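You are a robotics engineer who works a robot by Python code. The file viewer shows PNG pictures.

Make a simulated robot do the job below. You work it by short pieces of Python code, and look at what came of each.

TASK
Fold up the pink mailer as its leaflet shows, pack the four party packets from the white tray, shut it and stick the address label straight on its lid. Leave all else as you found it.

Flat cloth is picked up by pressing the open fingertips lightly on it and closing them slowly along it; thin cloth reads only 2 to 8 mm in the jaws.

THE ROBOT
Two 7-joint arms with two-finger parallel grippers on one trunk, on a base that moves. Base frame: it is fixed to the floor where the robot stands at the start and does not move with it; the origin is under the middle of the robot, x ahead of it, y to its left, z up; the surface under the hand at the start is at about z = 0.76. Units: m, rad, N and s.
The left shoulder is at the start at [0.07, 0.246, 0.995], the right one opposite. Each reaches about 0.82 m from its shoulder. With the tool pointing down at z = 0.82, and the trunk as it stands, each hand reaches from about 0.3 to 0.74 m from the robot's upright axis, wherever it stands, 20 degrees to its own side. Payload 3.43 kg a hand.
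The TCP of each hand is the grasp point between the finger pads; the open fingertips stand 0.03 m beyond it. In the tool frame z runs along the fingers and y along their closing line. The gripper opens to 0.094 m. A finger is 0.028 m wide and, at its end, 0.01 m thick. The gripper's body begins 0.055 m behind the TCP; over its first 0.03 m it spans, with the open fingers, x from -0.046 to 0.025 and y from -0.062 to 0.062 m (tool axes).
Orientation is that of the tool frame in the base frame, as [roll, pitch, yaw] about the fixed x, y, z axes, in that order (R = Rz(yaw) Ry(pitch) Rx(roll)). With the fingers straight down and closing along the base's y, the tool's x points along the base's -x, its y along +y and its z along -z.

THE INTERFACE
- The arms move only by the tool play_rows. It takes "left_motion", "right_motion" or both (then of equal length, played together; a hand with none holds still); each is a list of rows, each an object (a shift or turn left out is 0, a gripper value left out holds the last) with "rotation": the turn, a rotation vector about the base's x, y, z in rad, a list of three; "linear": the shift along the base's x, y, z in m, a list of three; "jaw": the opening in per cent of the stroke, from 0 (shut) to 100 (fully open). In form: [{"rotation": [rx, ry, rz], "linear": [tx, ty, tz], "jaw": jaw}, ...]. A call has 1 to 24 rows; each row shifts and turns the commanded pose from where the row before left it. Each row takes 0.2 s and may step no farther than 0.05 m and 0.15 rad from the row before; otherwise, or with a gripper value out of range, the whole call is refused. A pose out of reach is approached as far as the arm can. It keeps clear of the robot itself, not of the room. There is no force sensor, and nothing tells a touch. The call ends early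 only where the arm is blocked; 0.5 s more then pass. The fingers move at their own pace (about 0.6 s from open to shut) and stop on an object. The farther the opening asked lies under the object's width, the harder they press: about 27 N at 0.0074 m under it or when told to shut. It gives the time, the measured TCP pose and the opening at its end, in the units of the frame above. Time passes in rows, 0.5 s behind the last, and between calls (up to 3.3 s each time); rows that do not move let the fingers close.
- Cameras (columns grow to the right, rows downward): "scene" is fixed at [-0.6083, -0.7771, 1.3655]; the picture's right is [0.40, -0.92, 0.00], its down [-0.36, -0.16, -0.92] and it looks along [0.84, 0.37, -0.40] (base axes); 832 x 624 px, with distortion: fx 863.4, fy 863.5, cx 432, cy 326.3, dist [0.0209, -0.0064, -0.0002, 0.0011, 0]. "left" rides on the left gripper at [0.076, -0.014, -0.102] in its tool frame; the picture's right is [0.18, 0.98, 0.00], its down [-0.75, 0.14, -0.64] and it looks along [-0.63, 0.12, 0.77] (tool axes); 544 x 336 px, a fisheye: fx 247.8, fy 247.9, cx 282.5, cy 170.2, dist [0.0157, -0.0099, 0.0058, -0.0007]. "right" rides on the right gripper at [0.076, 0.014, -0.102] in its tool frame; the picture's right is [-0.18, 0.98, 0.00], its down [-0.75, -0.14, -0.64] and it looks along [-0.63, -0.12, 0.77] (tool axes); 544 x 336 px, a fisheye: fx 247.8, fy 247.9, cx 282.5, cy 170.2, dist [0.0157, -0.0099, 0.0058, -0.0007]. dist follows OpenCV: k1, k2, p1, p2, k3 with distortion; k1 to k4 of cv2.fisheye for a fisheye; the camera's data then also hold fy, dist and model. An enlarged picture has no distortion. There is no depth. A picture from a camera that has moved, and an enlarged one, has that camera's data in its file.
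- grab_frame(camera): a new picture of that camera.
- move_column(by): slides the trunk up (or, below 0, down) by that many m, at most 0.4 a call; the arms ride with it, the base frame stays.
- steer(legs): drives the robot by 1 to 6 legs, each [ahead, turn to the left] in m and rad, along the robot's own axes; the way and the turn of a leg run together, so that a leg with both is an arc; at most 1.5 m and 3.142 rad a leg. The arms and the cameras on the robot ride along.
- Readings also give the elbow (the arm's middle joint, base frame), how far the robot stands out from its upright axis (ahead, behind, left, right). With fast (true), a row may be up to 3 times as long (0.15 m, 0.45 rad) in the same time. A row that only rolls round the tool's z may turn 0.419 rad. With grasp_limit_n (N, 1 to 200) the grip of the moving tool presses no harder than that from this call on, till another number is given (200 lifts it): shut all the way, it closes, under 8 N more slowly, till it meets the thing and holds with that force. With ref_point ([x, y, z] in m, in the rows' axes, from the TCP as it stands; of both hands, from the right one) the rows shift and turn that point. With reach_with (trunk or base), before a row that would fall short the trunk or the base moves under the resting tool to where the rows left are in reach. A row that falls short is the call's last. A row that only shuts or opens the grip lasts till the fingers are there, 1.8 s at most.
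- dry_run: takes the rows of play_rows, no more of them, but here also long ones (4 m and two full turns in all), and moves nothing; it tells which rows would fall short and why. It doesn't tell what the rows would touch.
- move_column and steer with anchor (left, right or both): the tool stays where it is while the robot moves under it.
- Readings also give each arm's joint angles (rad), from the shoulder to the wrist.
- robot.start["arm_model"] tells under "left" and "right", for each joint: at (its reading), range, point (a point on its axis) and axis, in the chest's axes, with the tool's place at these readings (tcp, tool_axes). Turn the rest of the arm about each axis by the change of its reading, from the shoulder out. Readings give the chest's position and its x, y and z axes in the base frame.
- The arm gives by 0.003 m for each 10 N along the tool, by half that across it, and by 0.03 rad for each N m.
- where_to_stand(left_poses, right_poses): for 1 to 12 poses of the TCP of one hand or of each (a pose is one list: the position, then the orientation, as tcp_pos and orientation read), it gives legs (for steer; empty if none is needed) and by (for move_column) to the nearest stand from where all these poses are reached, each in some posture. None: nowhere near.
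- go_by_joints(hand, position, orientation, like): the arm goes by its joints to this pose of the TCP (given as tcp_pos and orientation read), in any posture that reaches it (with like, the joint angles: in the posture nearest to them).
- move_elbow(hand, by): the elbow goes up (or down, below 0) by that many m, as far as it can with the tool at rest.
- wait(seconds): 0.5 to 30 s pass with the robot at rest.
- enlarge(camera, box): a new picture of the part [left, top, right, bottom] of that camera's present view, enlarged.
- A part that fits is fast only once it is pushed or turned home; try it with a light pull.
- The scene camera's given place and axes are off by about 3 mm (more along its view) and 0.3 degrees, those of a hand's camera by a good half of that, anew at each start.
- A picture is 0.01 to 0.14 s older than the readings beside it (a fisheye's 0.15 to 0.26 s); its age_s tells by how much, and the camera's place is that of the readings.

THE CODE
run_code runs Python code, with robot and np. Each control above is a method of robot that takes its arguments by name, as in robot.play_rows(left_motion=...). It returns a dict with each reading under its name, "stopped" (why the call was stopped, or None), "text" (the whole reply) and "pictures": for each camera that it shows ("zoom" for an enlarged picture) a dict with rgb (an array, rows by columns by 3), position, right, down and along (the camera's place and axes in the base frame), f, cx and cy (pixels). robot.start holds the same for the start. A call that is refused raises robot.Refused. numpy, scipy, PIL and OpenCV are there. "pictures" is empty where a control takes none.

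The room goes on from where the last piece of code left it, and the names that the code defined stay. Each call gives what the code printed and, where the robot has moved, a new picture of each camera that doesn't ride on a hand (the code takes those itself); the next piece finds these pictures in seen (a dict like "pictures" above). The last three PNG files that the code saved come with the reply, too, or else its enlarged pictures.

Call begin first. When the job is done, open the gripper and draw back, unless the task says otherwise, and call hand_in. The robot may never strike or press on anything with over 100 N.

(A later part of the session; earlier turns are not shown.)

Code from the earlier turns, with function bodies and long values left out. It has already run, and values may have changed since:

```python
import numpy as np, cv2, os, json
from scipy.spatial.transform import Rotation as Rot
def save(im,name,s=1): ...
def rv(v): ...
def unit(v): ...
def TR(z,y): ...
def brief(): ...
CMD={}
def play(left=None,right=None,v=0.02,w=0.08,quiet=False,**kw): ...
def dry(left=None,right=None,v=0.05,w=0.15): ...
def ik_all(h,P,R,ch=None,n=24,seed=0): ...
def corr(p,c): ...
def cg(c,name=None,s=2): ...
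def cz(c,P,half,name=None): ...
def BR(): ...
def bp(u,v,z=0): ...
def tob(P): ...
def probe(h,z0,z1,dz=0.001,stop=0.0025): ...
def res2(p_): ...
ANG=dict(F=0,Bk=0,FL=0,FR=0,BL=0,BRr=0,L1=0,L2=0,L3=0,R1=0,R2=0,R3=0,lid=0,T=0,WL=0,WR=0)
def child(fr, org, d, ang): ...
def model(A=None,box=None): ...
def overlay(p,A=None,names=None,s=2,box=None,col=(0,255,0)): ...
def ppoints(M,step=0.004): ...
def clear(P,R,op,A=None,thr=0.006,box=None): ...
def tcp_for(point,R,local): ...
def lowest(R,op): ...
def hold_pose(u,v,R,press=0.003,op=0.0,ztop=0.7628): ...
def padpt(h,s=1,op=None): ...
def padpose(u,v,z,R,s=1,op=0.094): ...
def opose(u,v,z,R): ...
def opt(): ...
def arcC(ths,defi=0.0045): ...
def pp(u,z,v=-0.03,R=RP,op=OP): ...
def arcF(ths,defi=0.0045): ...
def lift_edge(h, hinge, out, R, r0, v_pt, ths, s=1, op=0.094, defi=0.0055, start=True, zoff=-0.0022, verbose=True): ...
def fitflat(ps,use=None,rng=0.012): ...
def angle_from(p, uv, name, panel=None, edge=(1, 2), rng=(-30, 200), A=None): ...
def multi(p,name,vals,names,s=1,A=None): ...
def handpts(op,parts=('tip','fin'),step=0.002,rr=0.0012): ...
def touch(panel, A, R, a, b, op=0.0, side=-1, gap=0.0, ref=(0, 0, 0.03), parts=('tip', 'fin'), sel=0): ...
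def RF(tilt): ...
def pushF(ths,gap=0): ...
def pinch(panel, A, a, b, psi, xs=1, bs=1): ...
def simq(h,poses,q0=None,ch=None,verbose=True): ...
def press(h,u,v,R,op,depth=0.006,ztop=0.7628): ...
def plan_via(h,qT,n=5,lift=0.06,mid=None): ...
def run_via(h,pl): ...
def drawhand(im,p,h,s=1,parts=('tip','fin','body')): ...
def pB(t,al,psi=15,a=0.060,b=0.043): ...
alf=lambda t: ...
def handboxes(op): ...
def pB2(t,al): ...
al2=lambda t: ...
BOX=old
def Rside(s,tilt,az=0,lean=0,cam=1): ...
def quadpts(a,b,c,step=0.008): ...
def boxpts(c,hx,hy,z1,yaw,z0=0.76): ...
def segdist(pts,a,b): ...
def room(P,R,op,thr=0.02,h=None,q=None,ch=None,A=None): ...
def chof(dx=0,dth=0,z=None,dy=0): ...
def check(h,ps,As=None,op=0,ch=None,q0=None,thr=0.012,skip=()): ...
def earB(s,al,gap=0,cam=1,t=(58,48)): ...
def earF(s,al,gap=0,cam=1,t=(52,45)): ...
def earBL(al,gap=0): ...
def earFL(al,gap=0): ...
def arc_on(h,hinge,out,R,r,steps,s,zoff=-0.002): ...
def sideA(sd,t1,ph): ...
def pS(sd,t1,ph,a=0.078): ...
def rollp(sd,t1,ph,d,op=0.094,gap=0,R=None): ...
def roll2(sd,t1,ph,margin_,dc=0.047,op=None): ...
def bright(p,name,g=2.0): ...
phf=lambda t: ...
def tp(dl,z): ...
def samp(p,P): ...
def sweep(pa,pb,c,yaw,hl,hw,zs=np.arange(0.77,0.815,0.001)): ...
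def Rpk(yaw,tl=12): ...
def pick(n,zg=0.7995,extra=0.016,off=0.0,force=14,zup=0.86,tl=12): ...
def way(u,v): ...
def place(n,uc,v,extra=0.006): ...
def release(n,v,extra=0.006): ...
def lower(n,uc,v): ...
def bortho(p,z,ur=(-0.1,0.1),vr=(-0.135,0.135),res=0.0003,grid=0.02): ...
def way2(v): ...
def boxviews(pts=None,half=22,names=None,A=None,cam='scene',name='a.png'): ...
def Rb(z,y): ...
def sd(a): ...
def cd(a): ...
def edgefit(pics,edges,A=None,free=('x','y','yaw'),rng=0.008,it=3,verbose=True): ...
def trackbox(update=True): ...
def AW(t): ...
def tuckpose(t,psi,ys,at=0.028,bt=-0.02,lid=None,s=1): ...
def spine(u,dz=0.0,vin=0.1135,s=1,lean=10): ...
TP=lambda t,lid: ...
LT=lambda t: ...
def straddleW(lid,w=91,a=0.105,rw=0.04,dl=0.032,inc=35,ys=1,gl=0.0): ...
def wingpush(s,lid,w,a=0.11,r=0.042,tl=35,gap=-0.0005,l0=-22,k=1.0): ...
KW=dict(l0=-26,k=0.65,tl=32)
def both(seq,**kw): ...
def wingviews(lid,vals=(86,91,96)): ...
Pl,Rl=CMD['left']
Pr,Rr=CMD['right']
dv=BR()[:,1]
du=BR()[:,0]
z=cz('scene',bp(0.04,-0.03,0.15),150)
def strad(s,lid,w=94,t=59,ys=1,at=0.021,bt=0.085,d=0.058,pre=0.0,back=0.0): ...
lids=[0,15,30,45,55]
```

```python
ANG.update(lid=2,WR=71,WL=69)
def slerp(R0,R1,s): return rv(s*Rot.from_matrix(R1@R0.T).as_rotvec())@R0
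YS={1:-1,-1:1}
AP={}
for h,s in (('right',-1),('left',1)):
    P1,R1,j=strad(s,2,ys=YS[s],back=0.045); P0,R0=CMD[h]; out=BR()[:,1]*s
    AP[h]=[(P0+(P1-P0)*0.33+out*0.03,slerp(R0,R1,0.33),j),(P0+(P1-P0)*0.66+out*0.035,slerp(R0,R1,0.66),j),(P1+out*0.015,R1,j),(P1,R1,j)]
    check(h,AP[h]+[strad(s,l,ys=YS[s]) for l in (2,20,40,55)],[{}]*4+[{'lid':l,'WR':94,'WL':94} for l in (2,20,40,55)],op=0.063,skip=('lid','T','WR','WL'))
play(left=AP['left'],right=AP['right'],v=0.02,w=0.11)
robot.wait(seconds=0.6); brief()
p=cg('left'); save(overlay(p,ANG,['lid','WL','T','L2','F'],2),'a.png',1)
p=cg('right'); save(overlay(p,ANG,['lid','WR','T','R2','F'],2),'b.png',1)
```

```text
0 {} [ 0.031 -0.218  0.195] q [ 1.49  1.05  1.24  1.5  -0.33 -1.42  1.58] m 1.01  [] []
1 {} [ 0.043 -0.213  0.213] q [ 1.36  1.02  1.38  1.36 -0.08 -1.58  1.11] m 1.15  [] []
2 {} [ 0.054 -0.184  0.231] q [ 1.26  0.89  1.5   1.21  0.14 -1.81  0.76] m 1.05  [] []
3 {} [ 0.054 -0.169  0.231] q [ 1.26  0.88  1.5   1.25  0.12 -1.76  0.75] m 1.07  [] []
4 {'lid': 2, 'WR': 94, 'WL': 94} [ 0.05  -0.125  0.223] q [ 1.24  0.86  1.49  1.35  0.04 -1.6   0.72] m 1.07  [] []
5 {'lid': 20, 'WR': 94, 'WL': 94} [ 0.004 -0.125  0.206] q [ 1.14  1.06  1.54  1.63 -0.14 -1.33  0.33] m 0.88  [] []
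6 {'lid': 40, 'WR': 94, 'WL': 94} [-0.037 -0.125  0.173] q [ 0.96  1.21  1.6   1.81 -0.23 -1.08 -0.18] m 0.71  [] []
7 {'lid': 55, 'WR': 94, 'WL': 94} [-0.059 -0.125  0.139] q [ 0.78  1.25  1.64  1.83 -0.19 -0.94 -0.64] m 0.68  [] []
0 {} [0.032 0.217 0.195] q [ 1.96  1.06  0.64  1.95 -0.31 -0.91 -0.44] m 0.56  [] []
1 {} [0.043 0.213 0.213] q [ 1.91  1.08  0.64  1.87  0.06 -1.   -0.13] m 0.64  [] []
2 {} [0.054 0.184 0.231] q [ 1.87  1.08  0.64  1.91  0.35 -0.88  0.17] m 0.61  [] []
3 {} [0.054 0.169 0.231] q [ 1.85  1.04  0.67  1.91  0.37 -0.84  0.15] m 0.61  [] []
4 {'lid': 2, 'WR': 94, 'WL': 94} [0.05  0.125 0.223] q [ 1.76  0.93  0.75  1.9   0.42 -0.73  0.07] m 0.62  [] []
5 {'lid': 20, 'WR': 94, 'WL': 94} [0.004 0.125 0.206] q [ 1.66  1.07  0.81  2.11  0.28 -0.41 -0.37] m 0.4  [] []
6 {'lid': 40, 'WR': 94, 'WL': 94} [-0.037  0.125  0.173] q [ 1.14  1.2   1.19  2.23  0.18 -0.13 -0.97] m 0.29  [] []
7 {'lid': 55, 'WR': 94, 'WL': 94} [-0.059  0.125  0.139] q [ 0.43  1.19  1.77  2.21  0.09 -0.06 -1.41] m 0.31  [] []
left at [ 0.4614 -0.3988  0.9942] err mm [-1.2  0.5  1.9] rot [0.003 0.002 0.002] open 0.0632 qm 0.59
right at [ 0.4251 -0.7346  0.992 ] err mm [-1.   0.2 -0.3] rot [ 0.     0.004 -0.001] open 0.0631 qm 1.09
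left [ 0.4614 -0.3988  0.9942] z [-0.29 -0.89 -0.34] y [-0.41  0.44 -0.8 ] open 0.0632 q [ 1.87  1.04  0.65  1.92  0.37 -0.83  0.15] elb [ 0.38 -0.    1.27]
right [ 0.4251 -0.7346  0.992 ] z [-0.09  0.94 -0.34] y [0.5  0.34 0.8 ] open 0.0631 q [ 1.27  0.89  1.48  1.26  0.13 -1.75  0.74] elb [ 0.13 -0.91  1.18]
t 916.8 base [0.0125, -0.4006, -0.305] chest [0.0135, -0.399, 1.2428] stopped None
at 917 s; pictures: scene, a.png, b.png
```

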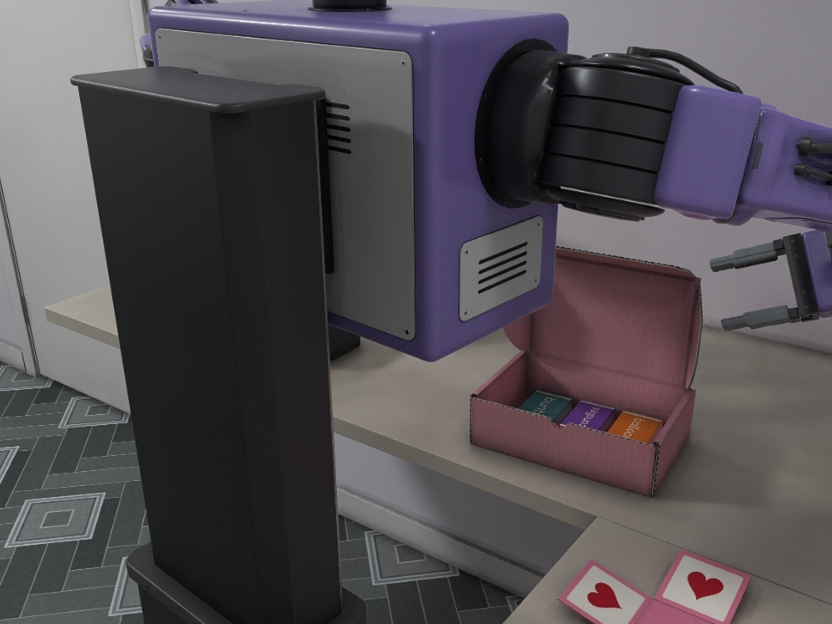

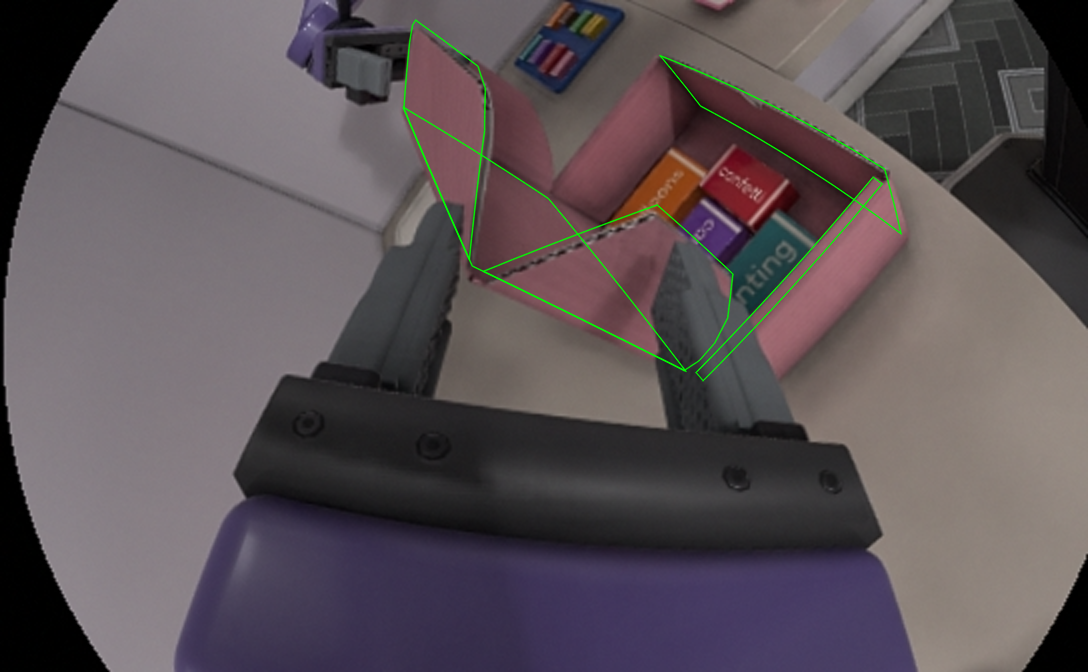

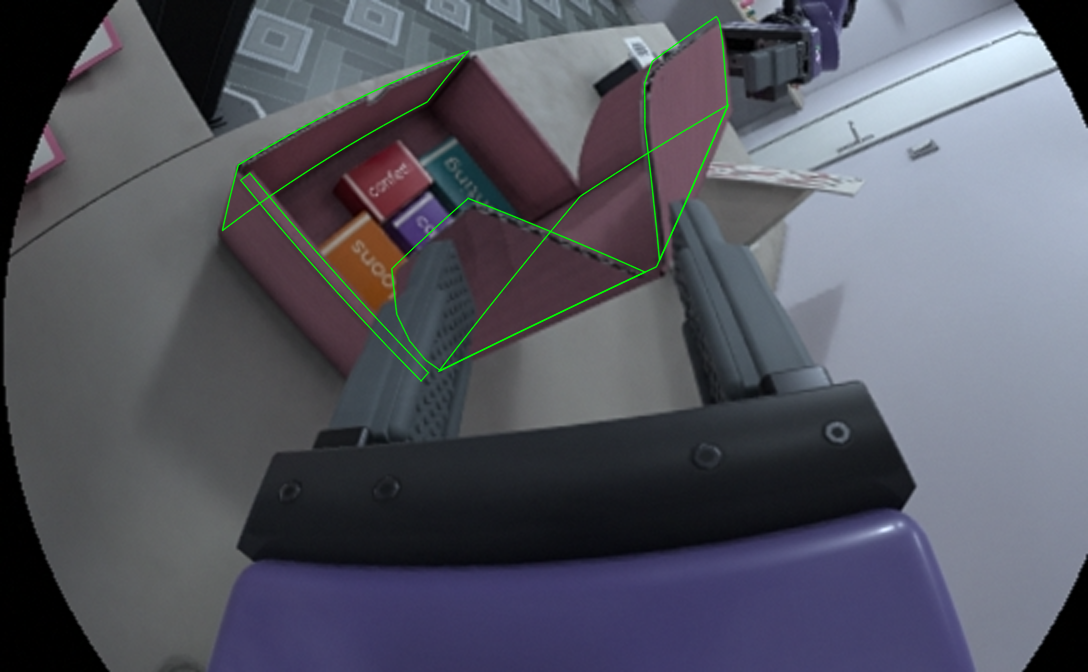

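```python
def both2(seq,**kw):
    return play(left=[strad(1,ys=YS[1],**s) for s in seq],right=[strad(-1,ys=YS[-1],**s) for s in seq],**kw)
both2([dict(lid=2,w=93,back=0.02),dict(lid=2,w=93)],v=0.005)
both2([dict(lid=l,w=93,pre=0.001) for l in (5,8,12,16)],v=0.006)
trackbox(False); robot.wait(seconds=0.5)
z=cz('scene',bp(0.02,-0.03,0.15),160); save(multi(z,'lid',[8,12,16],['lid','T','WR','F'],1,A={'WR':94}),'c.png',1)
p=cg('left'); save(overlay(p,{'lid':16,'WL':93},['lid','WL','T','L2','F'],2),'a.png',1)
p=cg('right'); save(overlay(p,{'lid':16,'WR':93},['lid','WR','T','R2','F'],2),'b.png',1)
```

```text
left at [ 0.4526 -0.4416  0.9865] err mm [-1.1  0.8  1.8] rot [0.003 0.008 0.007] open 0.063 qm 0.6
right at [ 0.426  -0.6905  0.9851] err mm [-0.6  0.2  0.4] rot [0.005 0.002 0.   ] open 0.0635 qm 1.08
left at [ 0.4165 -0.4376  0.9736] err mm [-1.5  0.9  1.6] rot [ 0.003 -0.002  0.002] open 0.0632 qm 0.43
right at [ 0.3891 -0.6866  0.9729] err mm [-1.8  0.2  0.9] rot [-0.     0.002 -0.001] open 0.0637 qm 0.92
box shift mm [0.4 3.8] dyaw -0.12 len 0.2463 match [0.99, 0.97] -> [ 0.3916 -0.5575  0.7614] -6.34
at 923 s; pictures: scene, c.png, a.png, b.png
```

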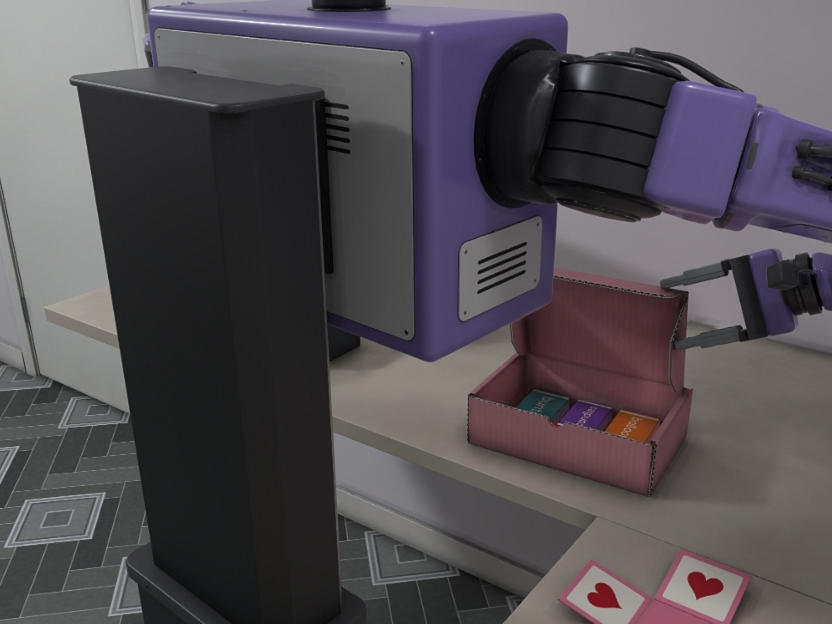

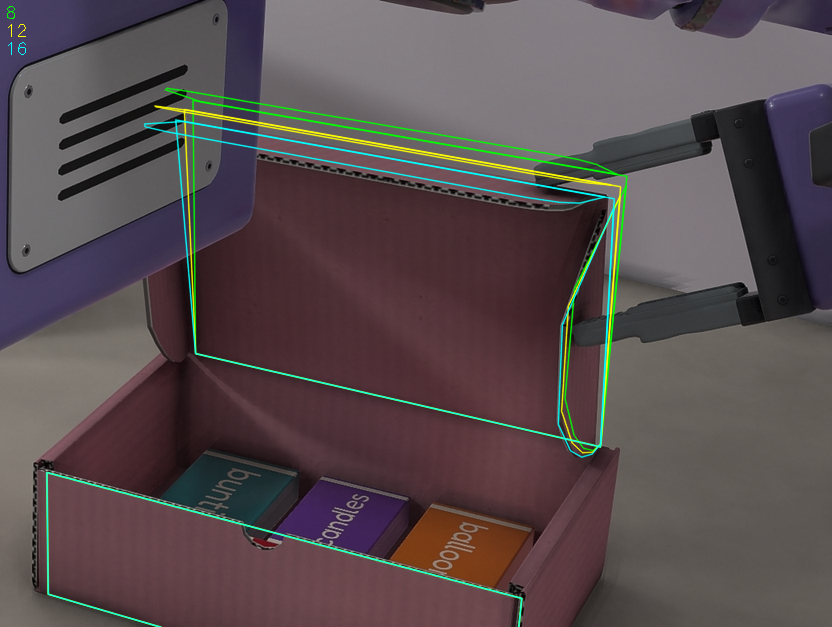

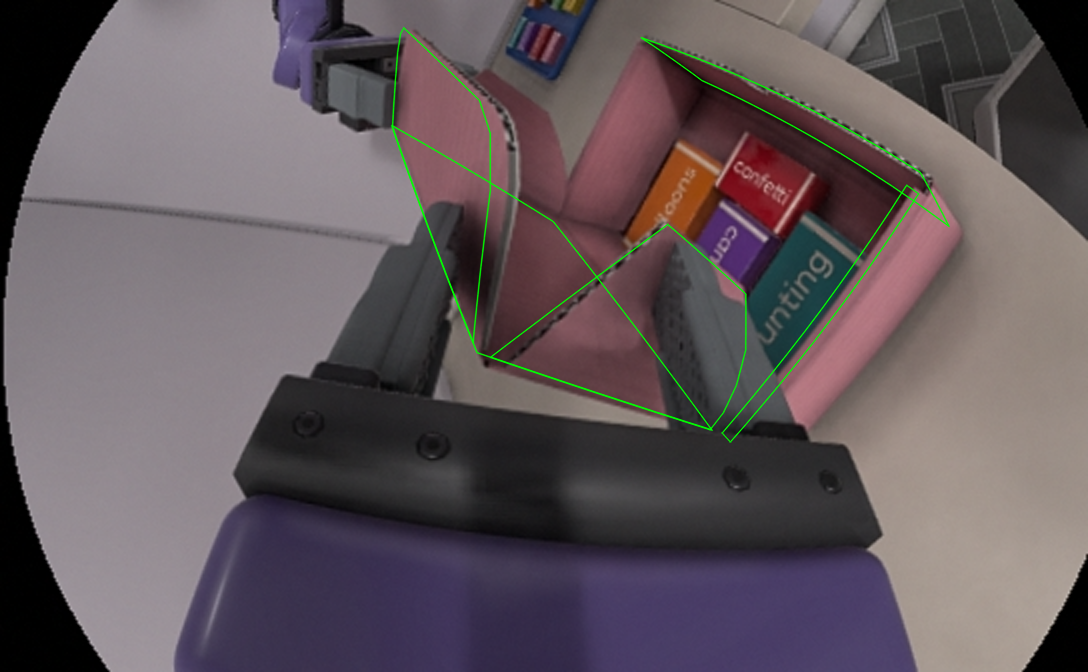

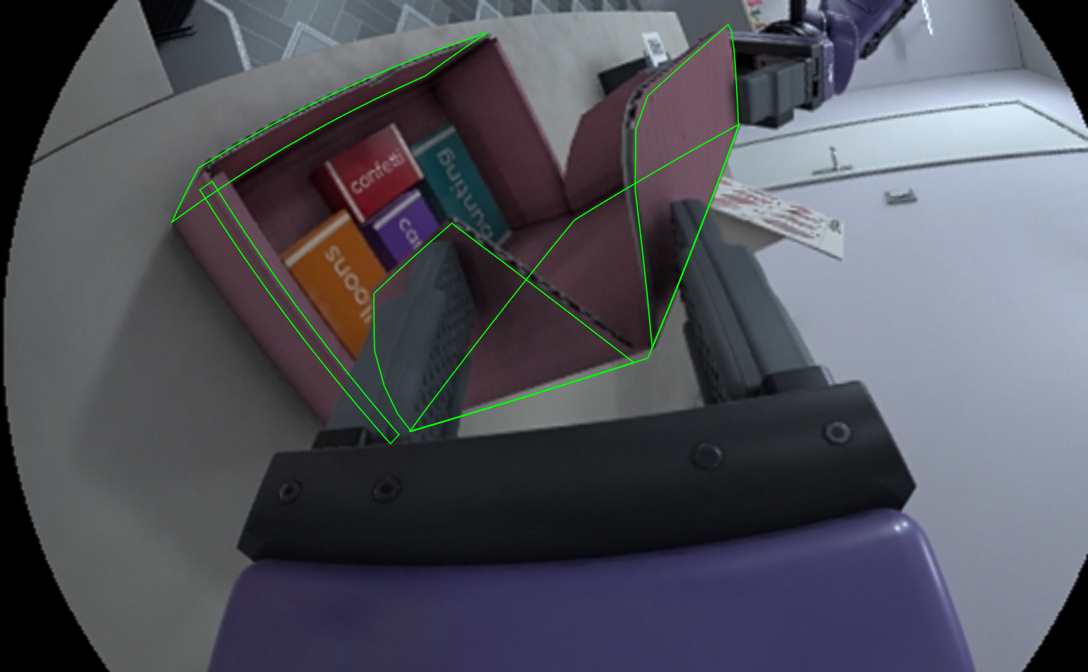

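```python
BOXC=dict(c=np.array(BOX['c']).copy(),yaw=BOX['yaw'])   # frame the hands are moving in
def inframe(f,*a,**k):
    cur=dict(BOX); BOX.update(BOXC)
    try: return f(*a,**k)
    finally: BOX.update(cur)
trackbox()
wingviews(17,(86,91,96))
```

```text
box shift mm [0.4 3.8] dyaw -0.12 len 0.2463 match [0.99, 0.97] -> [ 0.3916 -0.5575  0.7614] -6.34
at 923 s; pictures: a.png, b.png
```

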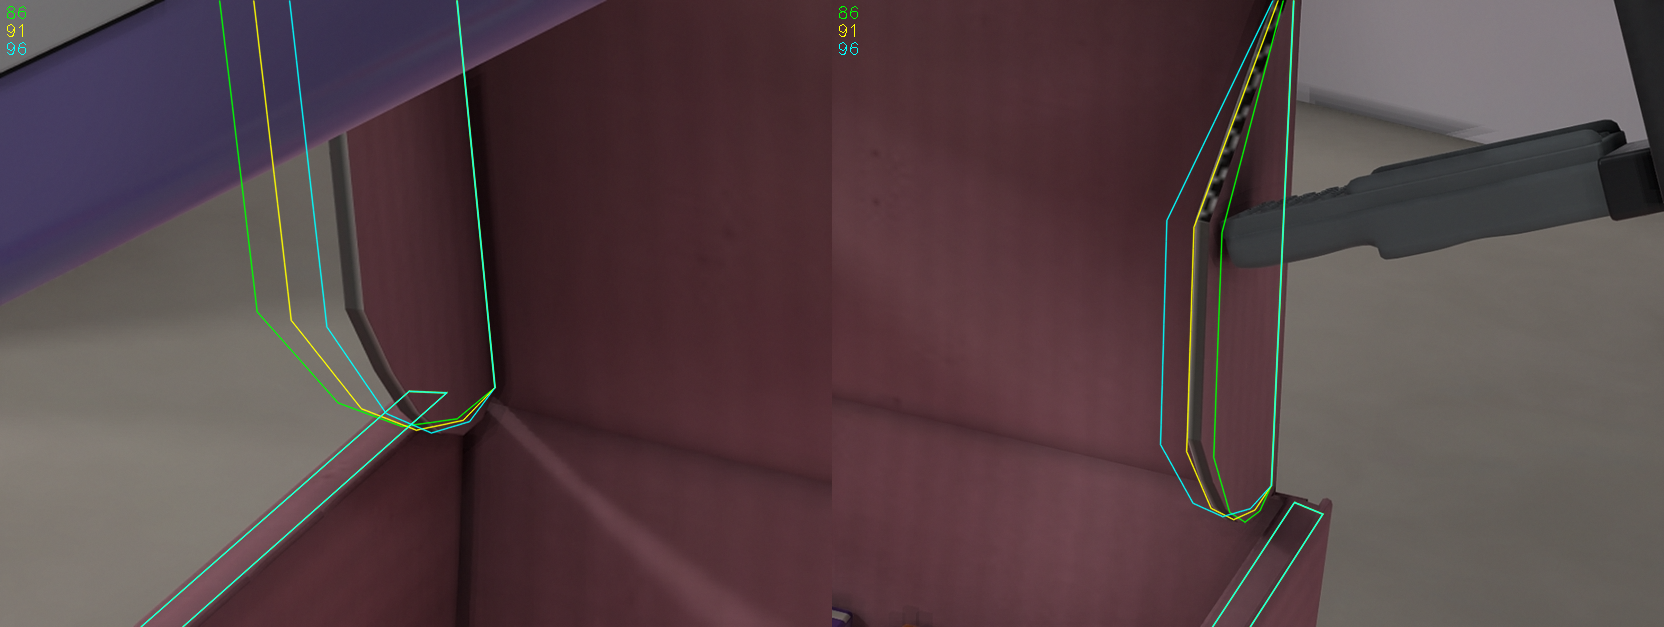

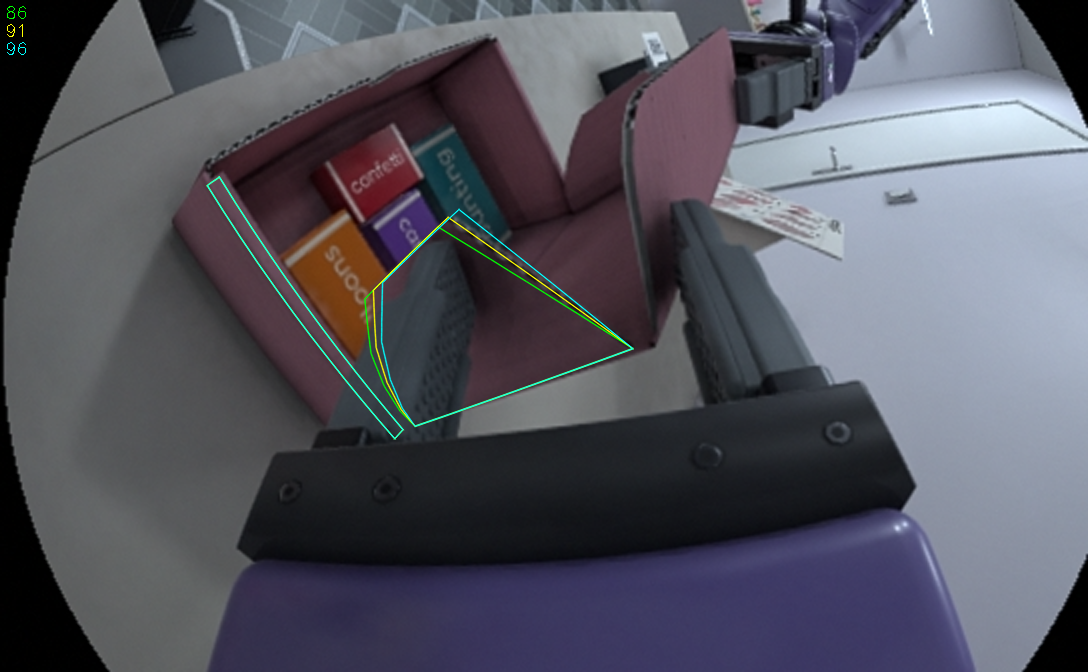

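```python
def both3(lids,wl,wr,pre=0.001,**kw):
    return play(left=[inframe(strad,1,l,w=wl,ys=YS[1],pre=pre) for l in lids],right=[inframe(strad,-1,l,w=wr,ys=YS[-1],pre=pre) for l in lids],**kw)
def nojaw(ps): return [p[:2] for p in ps]
play(left=nojaw([inframe(strad,1,l,w=92.5,ys=YS[1],pre=0.001) for l in (17,20,24,28,32)]),right=nojaw([inframe(strad,-1,l,w=97.5,ys=YS[-1],pre=0.001) for l in (17,20,24,28,32)]),v=0.006)
trackbox(); robot.wait(seconds=0.5)
wingviews(32,(86,91,96))
z=cz('scene',bp(0.0,-0.03,0.13),160); save(multi(z,'lid',[28,32,36],['lid','T','WR','F'],1,A={'WR':94}),'c.png',1)
```

```text
left at [ 0.3831 -0.4337  0.9503] err mm [0.4 0.8 1.6] rot [0.004 0.003 0.003] open 0.0632 qm 0.3
right at [ 0.3539 -0.681   0.9481] err mm [-1.8  0.7  1.1] rot [0.004 0.001 0.001] open 0.0637 qm 0.78
box shift mm [ 0.1 -0.1] dyaw -0.08 len 0.2462 match [0.99, 0.96] -> [ 0.3917 -0.5576  0.7614] -6.42
at 925 s; pictures: scene, a.png, b.png, c.png
```

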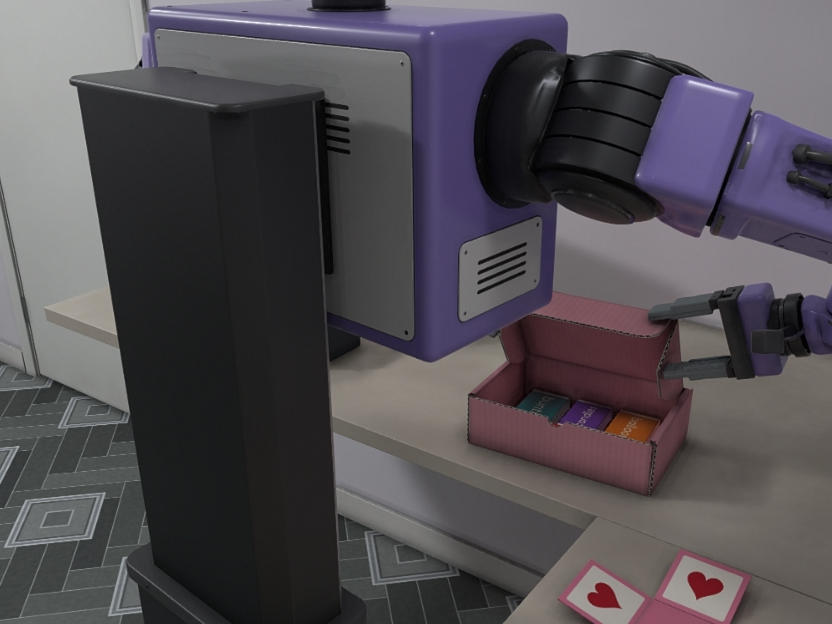

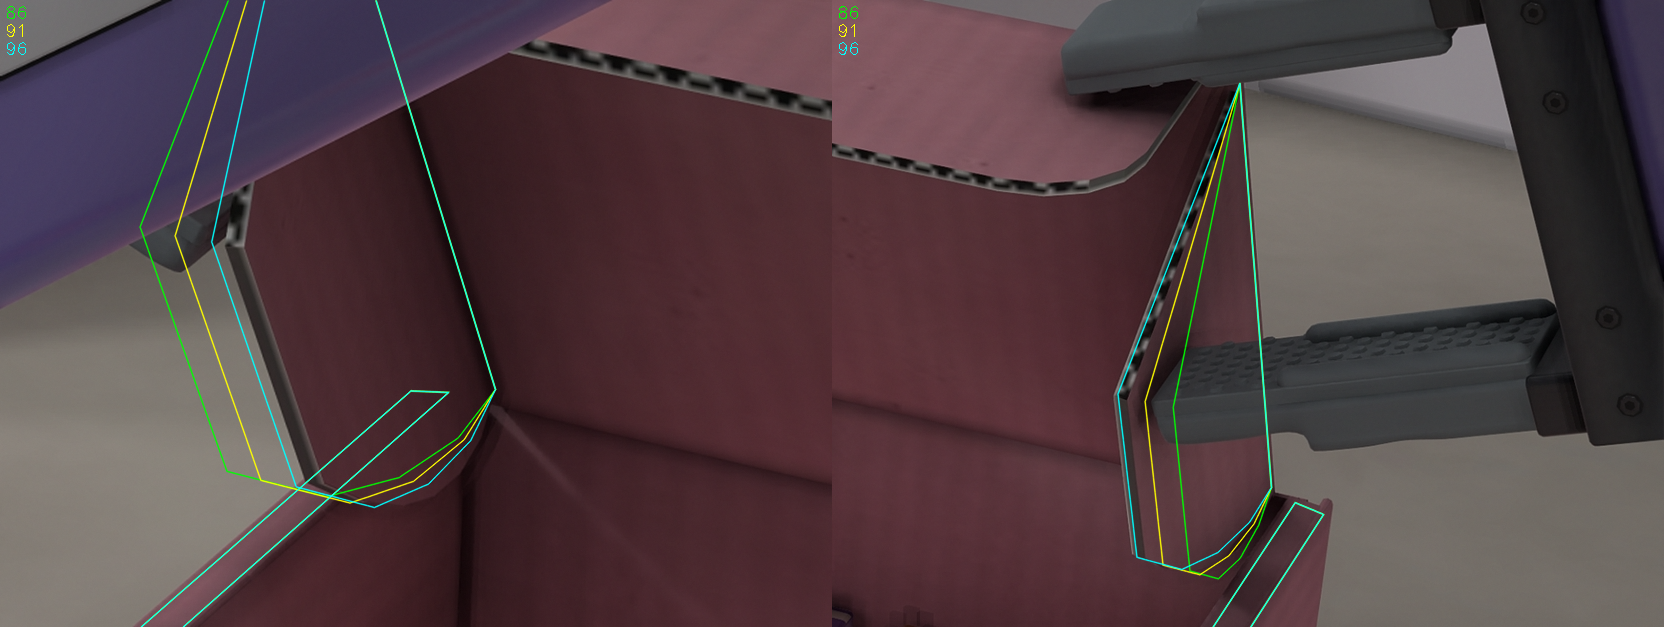

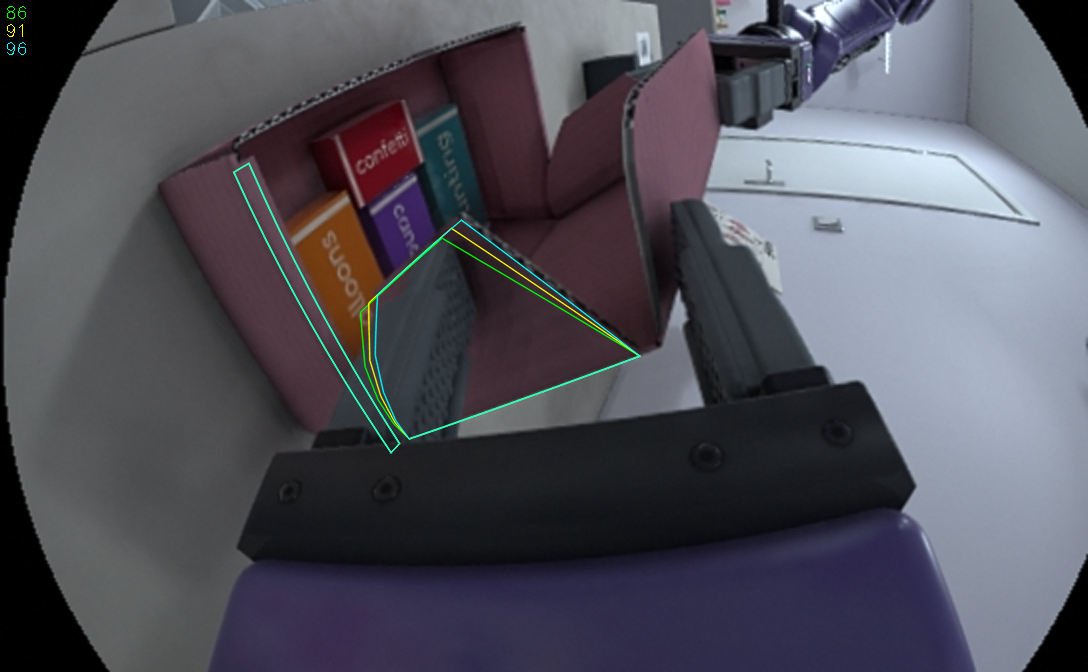

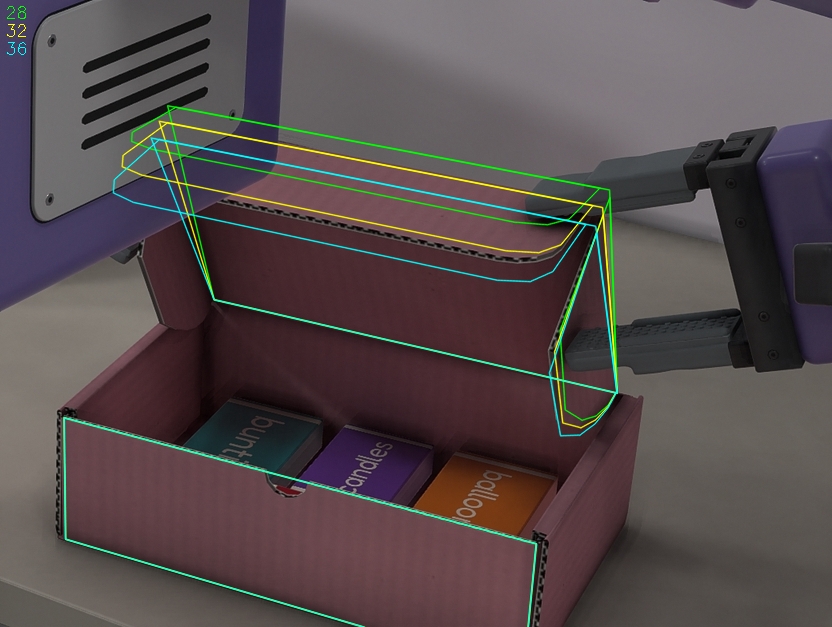

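```python
Ls=(36,40,44,48,52,55)
pl=nojaw([inframe(strad,1,l,w=90,ys=YS[1],pre=0.001) for l in Ls]); pr=nojaw([inframe(strad,-1,l,w=96,ys=YS[-1],pre=0.001) for l in Ls])
r=dry(left=pl,right=pr)
if 'every row' in r['text']:
    play(left=pl,right=pr,v=0.007)
trackbox(); robot.wait(seconds=0.5); brief()
z=cz('scene',bp(-0.02,-0.03,0.10),150); save(multi(z,'lid',[55],['lid','T','WR','F'],1,A={'WR':92}),'c.png',1)
p=cg('left'); save(overlay(p,{'lid':55,'WL':93},['lid','WL','T','L2','F'],2),'a.png',1)
p=cg('right'); save(overlay(p,{'lid':55,'WR':93},['lid','WR','T','R2','F'],2),'b.png',1)
```

```text
every row is in reach
left at [ 0.3448 -0.429   0.9021] err mm [-1.   0.8  1.5] rot [-0.002  0.002  0.005] open 0.0629 qm 0.26
right at [ 0.3173 -0.6778  0.8986] err mm [-2.2  0.4 -0.2] rot [ 0.001  0.002 -0.001] open 0.0639 qm 0.7
box shift mm [ 1.7 -0.1] dyaw -0.33 len 0.2462 match [0.99, 0.97] -> [ 0.3934 -0.5579  0.7614] -6.75
left [ 0.3448 -0.429   0.9021] z [ 0.08 -0.91 -0.4 ] y [ 0.4   0.39 -0.83] open 0.0629 q [ 0.45  1.2   1.74  2.25 -0.22  0.03 -1.13] elb [0.29 0.04 1.12]
right [ 0.3173 -0.6778  0.8986] z [ 0.25  0.91 -0.34] y [-0.33  0.4   0.85] open 0.0639 q [ 0.8   1.24  1.62  1.82 -0.15 -0.97 -0.66] elb [ 0.01 -0.94  1.16]
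t 928.5 base [0.0125, -0.4006, -0.305] chest [0.0132, -0.3989, 1.2435] stopped None
at 929 s; pictures: scene, c.png, a.png, b.png
```

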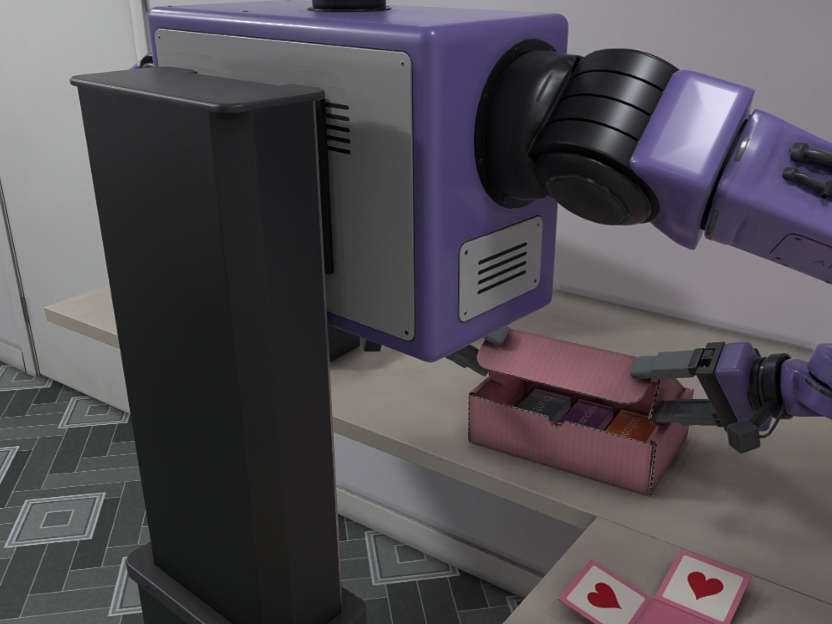

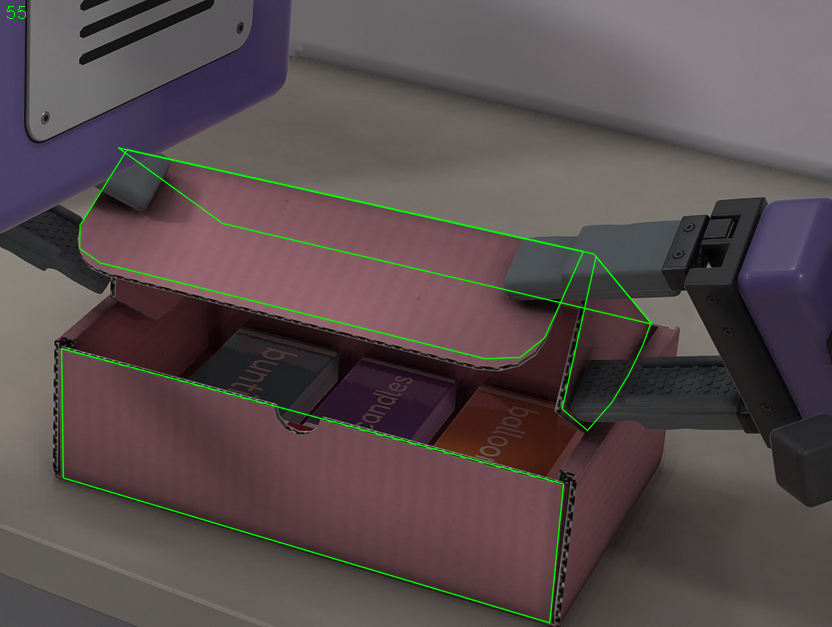

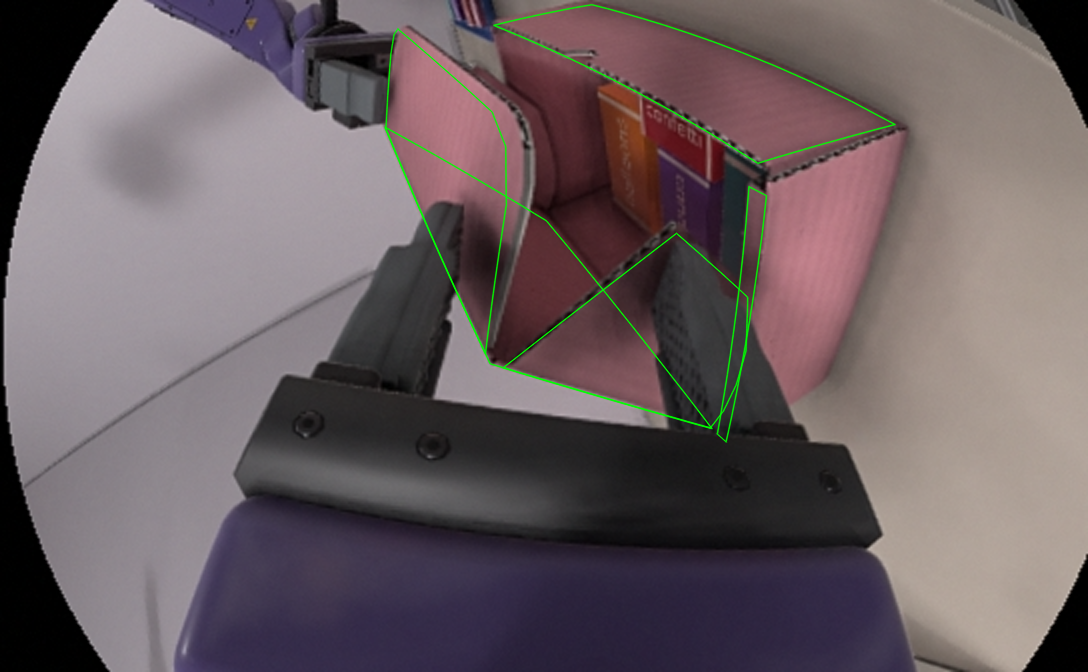

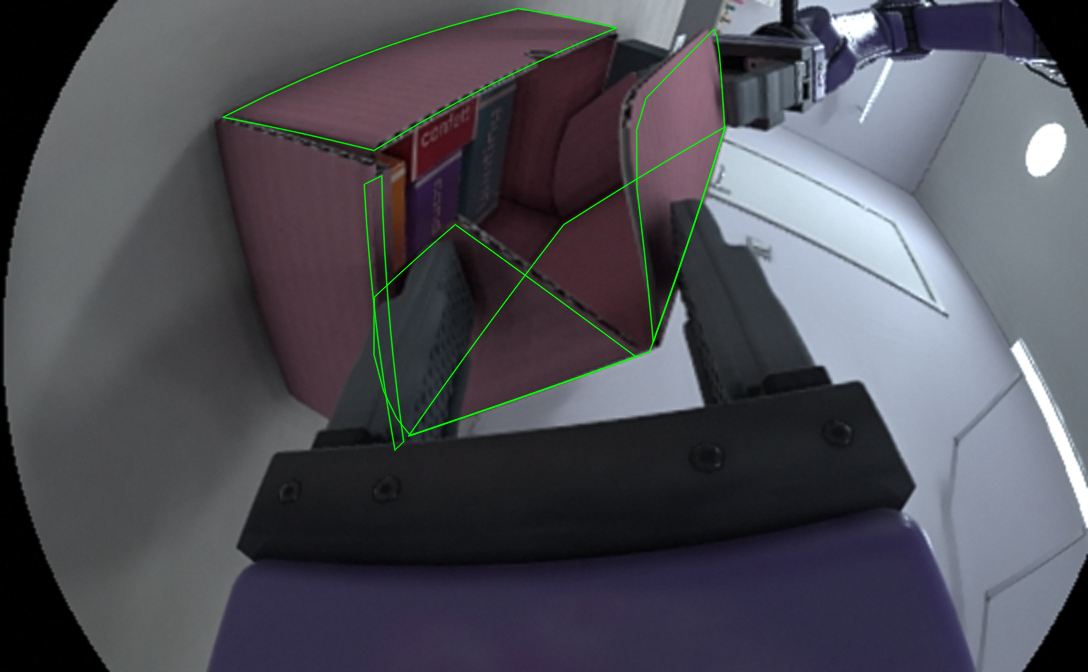

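```python
def two(l,wl,wr,pre=0.0,back=0.0): return (inframe(strad,1,l,w=wl,ys=YS[1],pre=pre,back=back)[:2],inframe(strad,-1,l,w=wr,ys=YS[-1],pre=pre,back=back)[:2])
a=[two(55,80,86,0.001),two(51,80,86),two(47,80,86),two(43,80,86)]
play(left=[x[0] for x in a],right=[x[1] for x in a],v=0.004)
robot.wait(seconds=1.0); trackbox()
z=cz('scene',bp(-0.02,-0.03,0.11),150); save(multi(z,'lid',[43,49,55],['lid','T'],1,A={'WR':90,'T':61}),'c.png',1)
p=cg('right'); save(multi(p,'lid',[43,49,55],['T','WR'],2,A={'WR':90,'T':61}),'b.png',1)
```

```text
left at [ 0.3618 -0.4275  0.9331] err mm [-0.4  1.5  1.4] rot [0.001 0.001 0.004] open 0.063 qm 0.18
right at [ 0.3344 -0.6824  0.9309] err mm [-0.4  0.2  0.8] rot [-0.002  0.006  0.002] open 0.0632 qm 0.62
box shift mm [ 1.7 -0.8] dyaw 0.52 len 0.2462 match [0.99, 0.96] -> [ 0.395  -0.5589  0.7614] -6.23
at 933 s; pictures: scene, c.png, b.png
```

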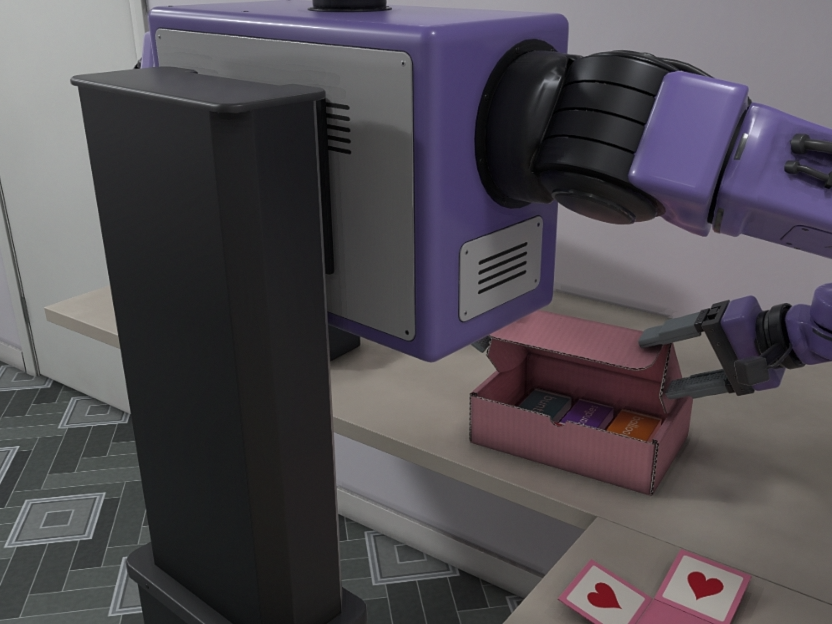

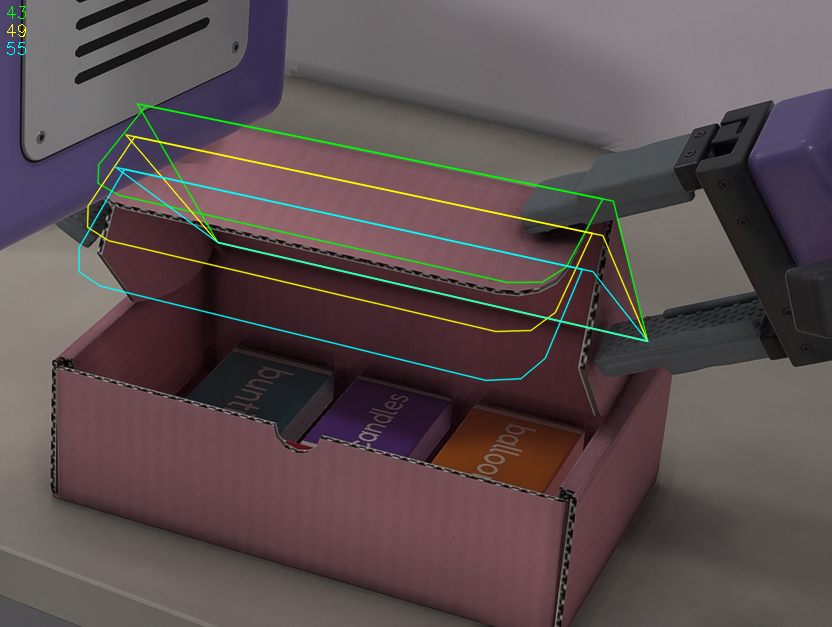

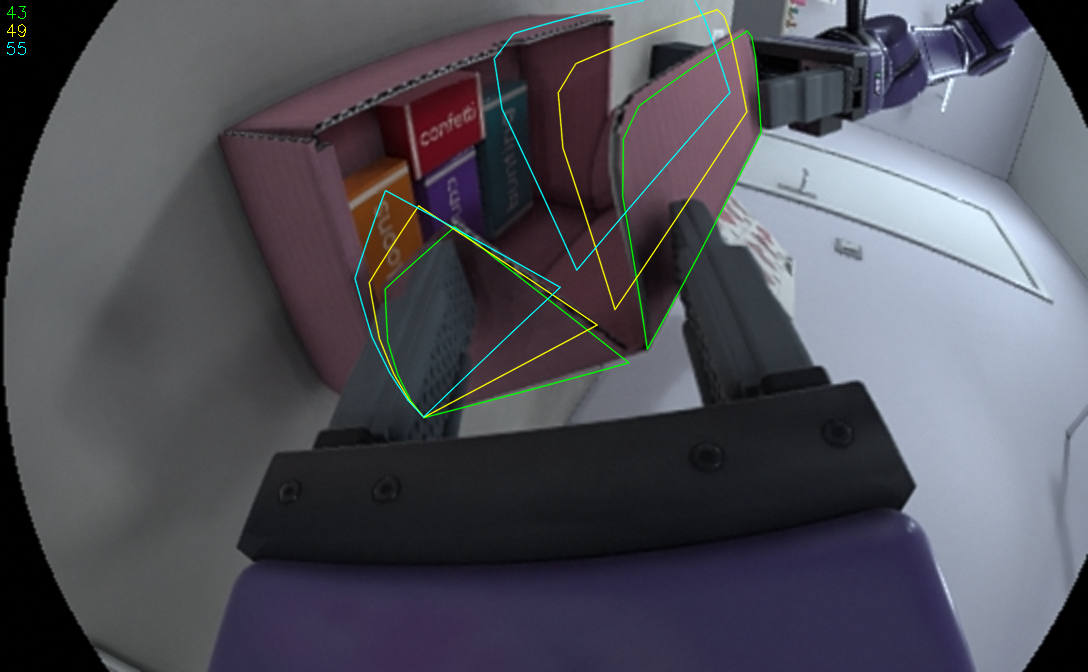

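```python
a=[two(41,78,84),two(39,78,84),two(37.5,78,84)]
play(left=[x[0] for x in a],right=[x[1] for x in a],v=0.003)
robot.wait(seconds=1.0); trackbox()
z=cz('scene',bp(-0.02,-0.03,0.13),150); save(multi(z,'lid',[37.5,40,43],['lid','T'],1,A={'WR':90,'T':62}),'c.png',1)
p=cg('right'); save(multi(p,'lid',[37.5,40,43],['T','WR'],2,A={'WR':90,'T':62}),'b.png',1)
wingviews(39,(86,90,94))
```

```text
left at [ 0.3718 -0.4291  0.9451] err mm [-0.2  0.4  1.5] rot [-0.     0.001  0.   ] open 0.063 qm 0.2
right at [ 0.3432 -0.683   0.9419] err mm [-1.3  1.2 -0. ] rot [ 0.     0.001 -0.003] open 0.0632 qm 0.64
box shift mm [-0.  0.] dyaw -0.01 len 0.2462 match [0.99, 0.95] -> [ 0.395  -0.5588  0.7614] -6.24
at 935 s; pictures: scene, c.png, a.png, b.png
```

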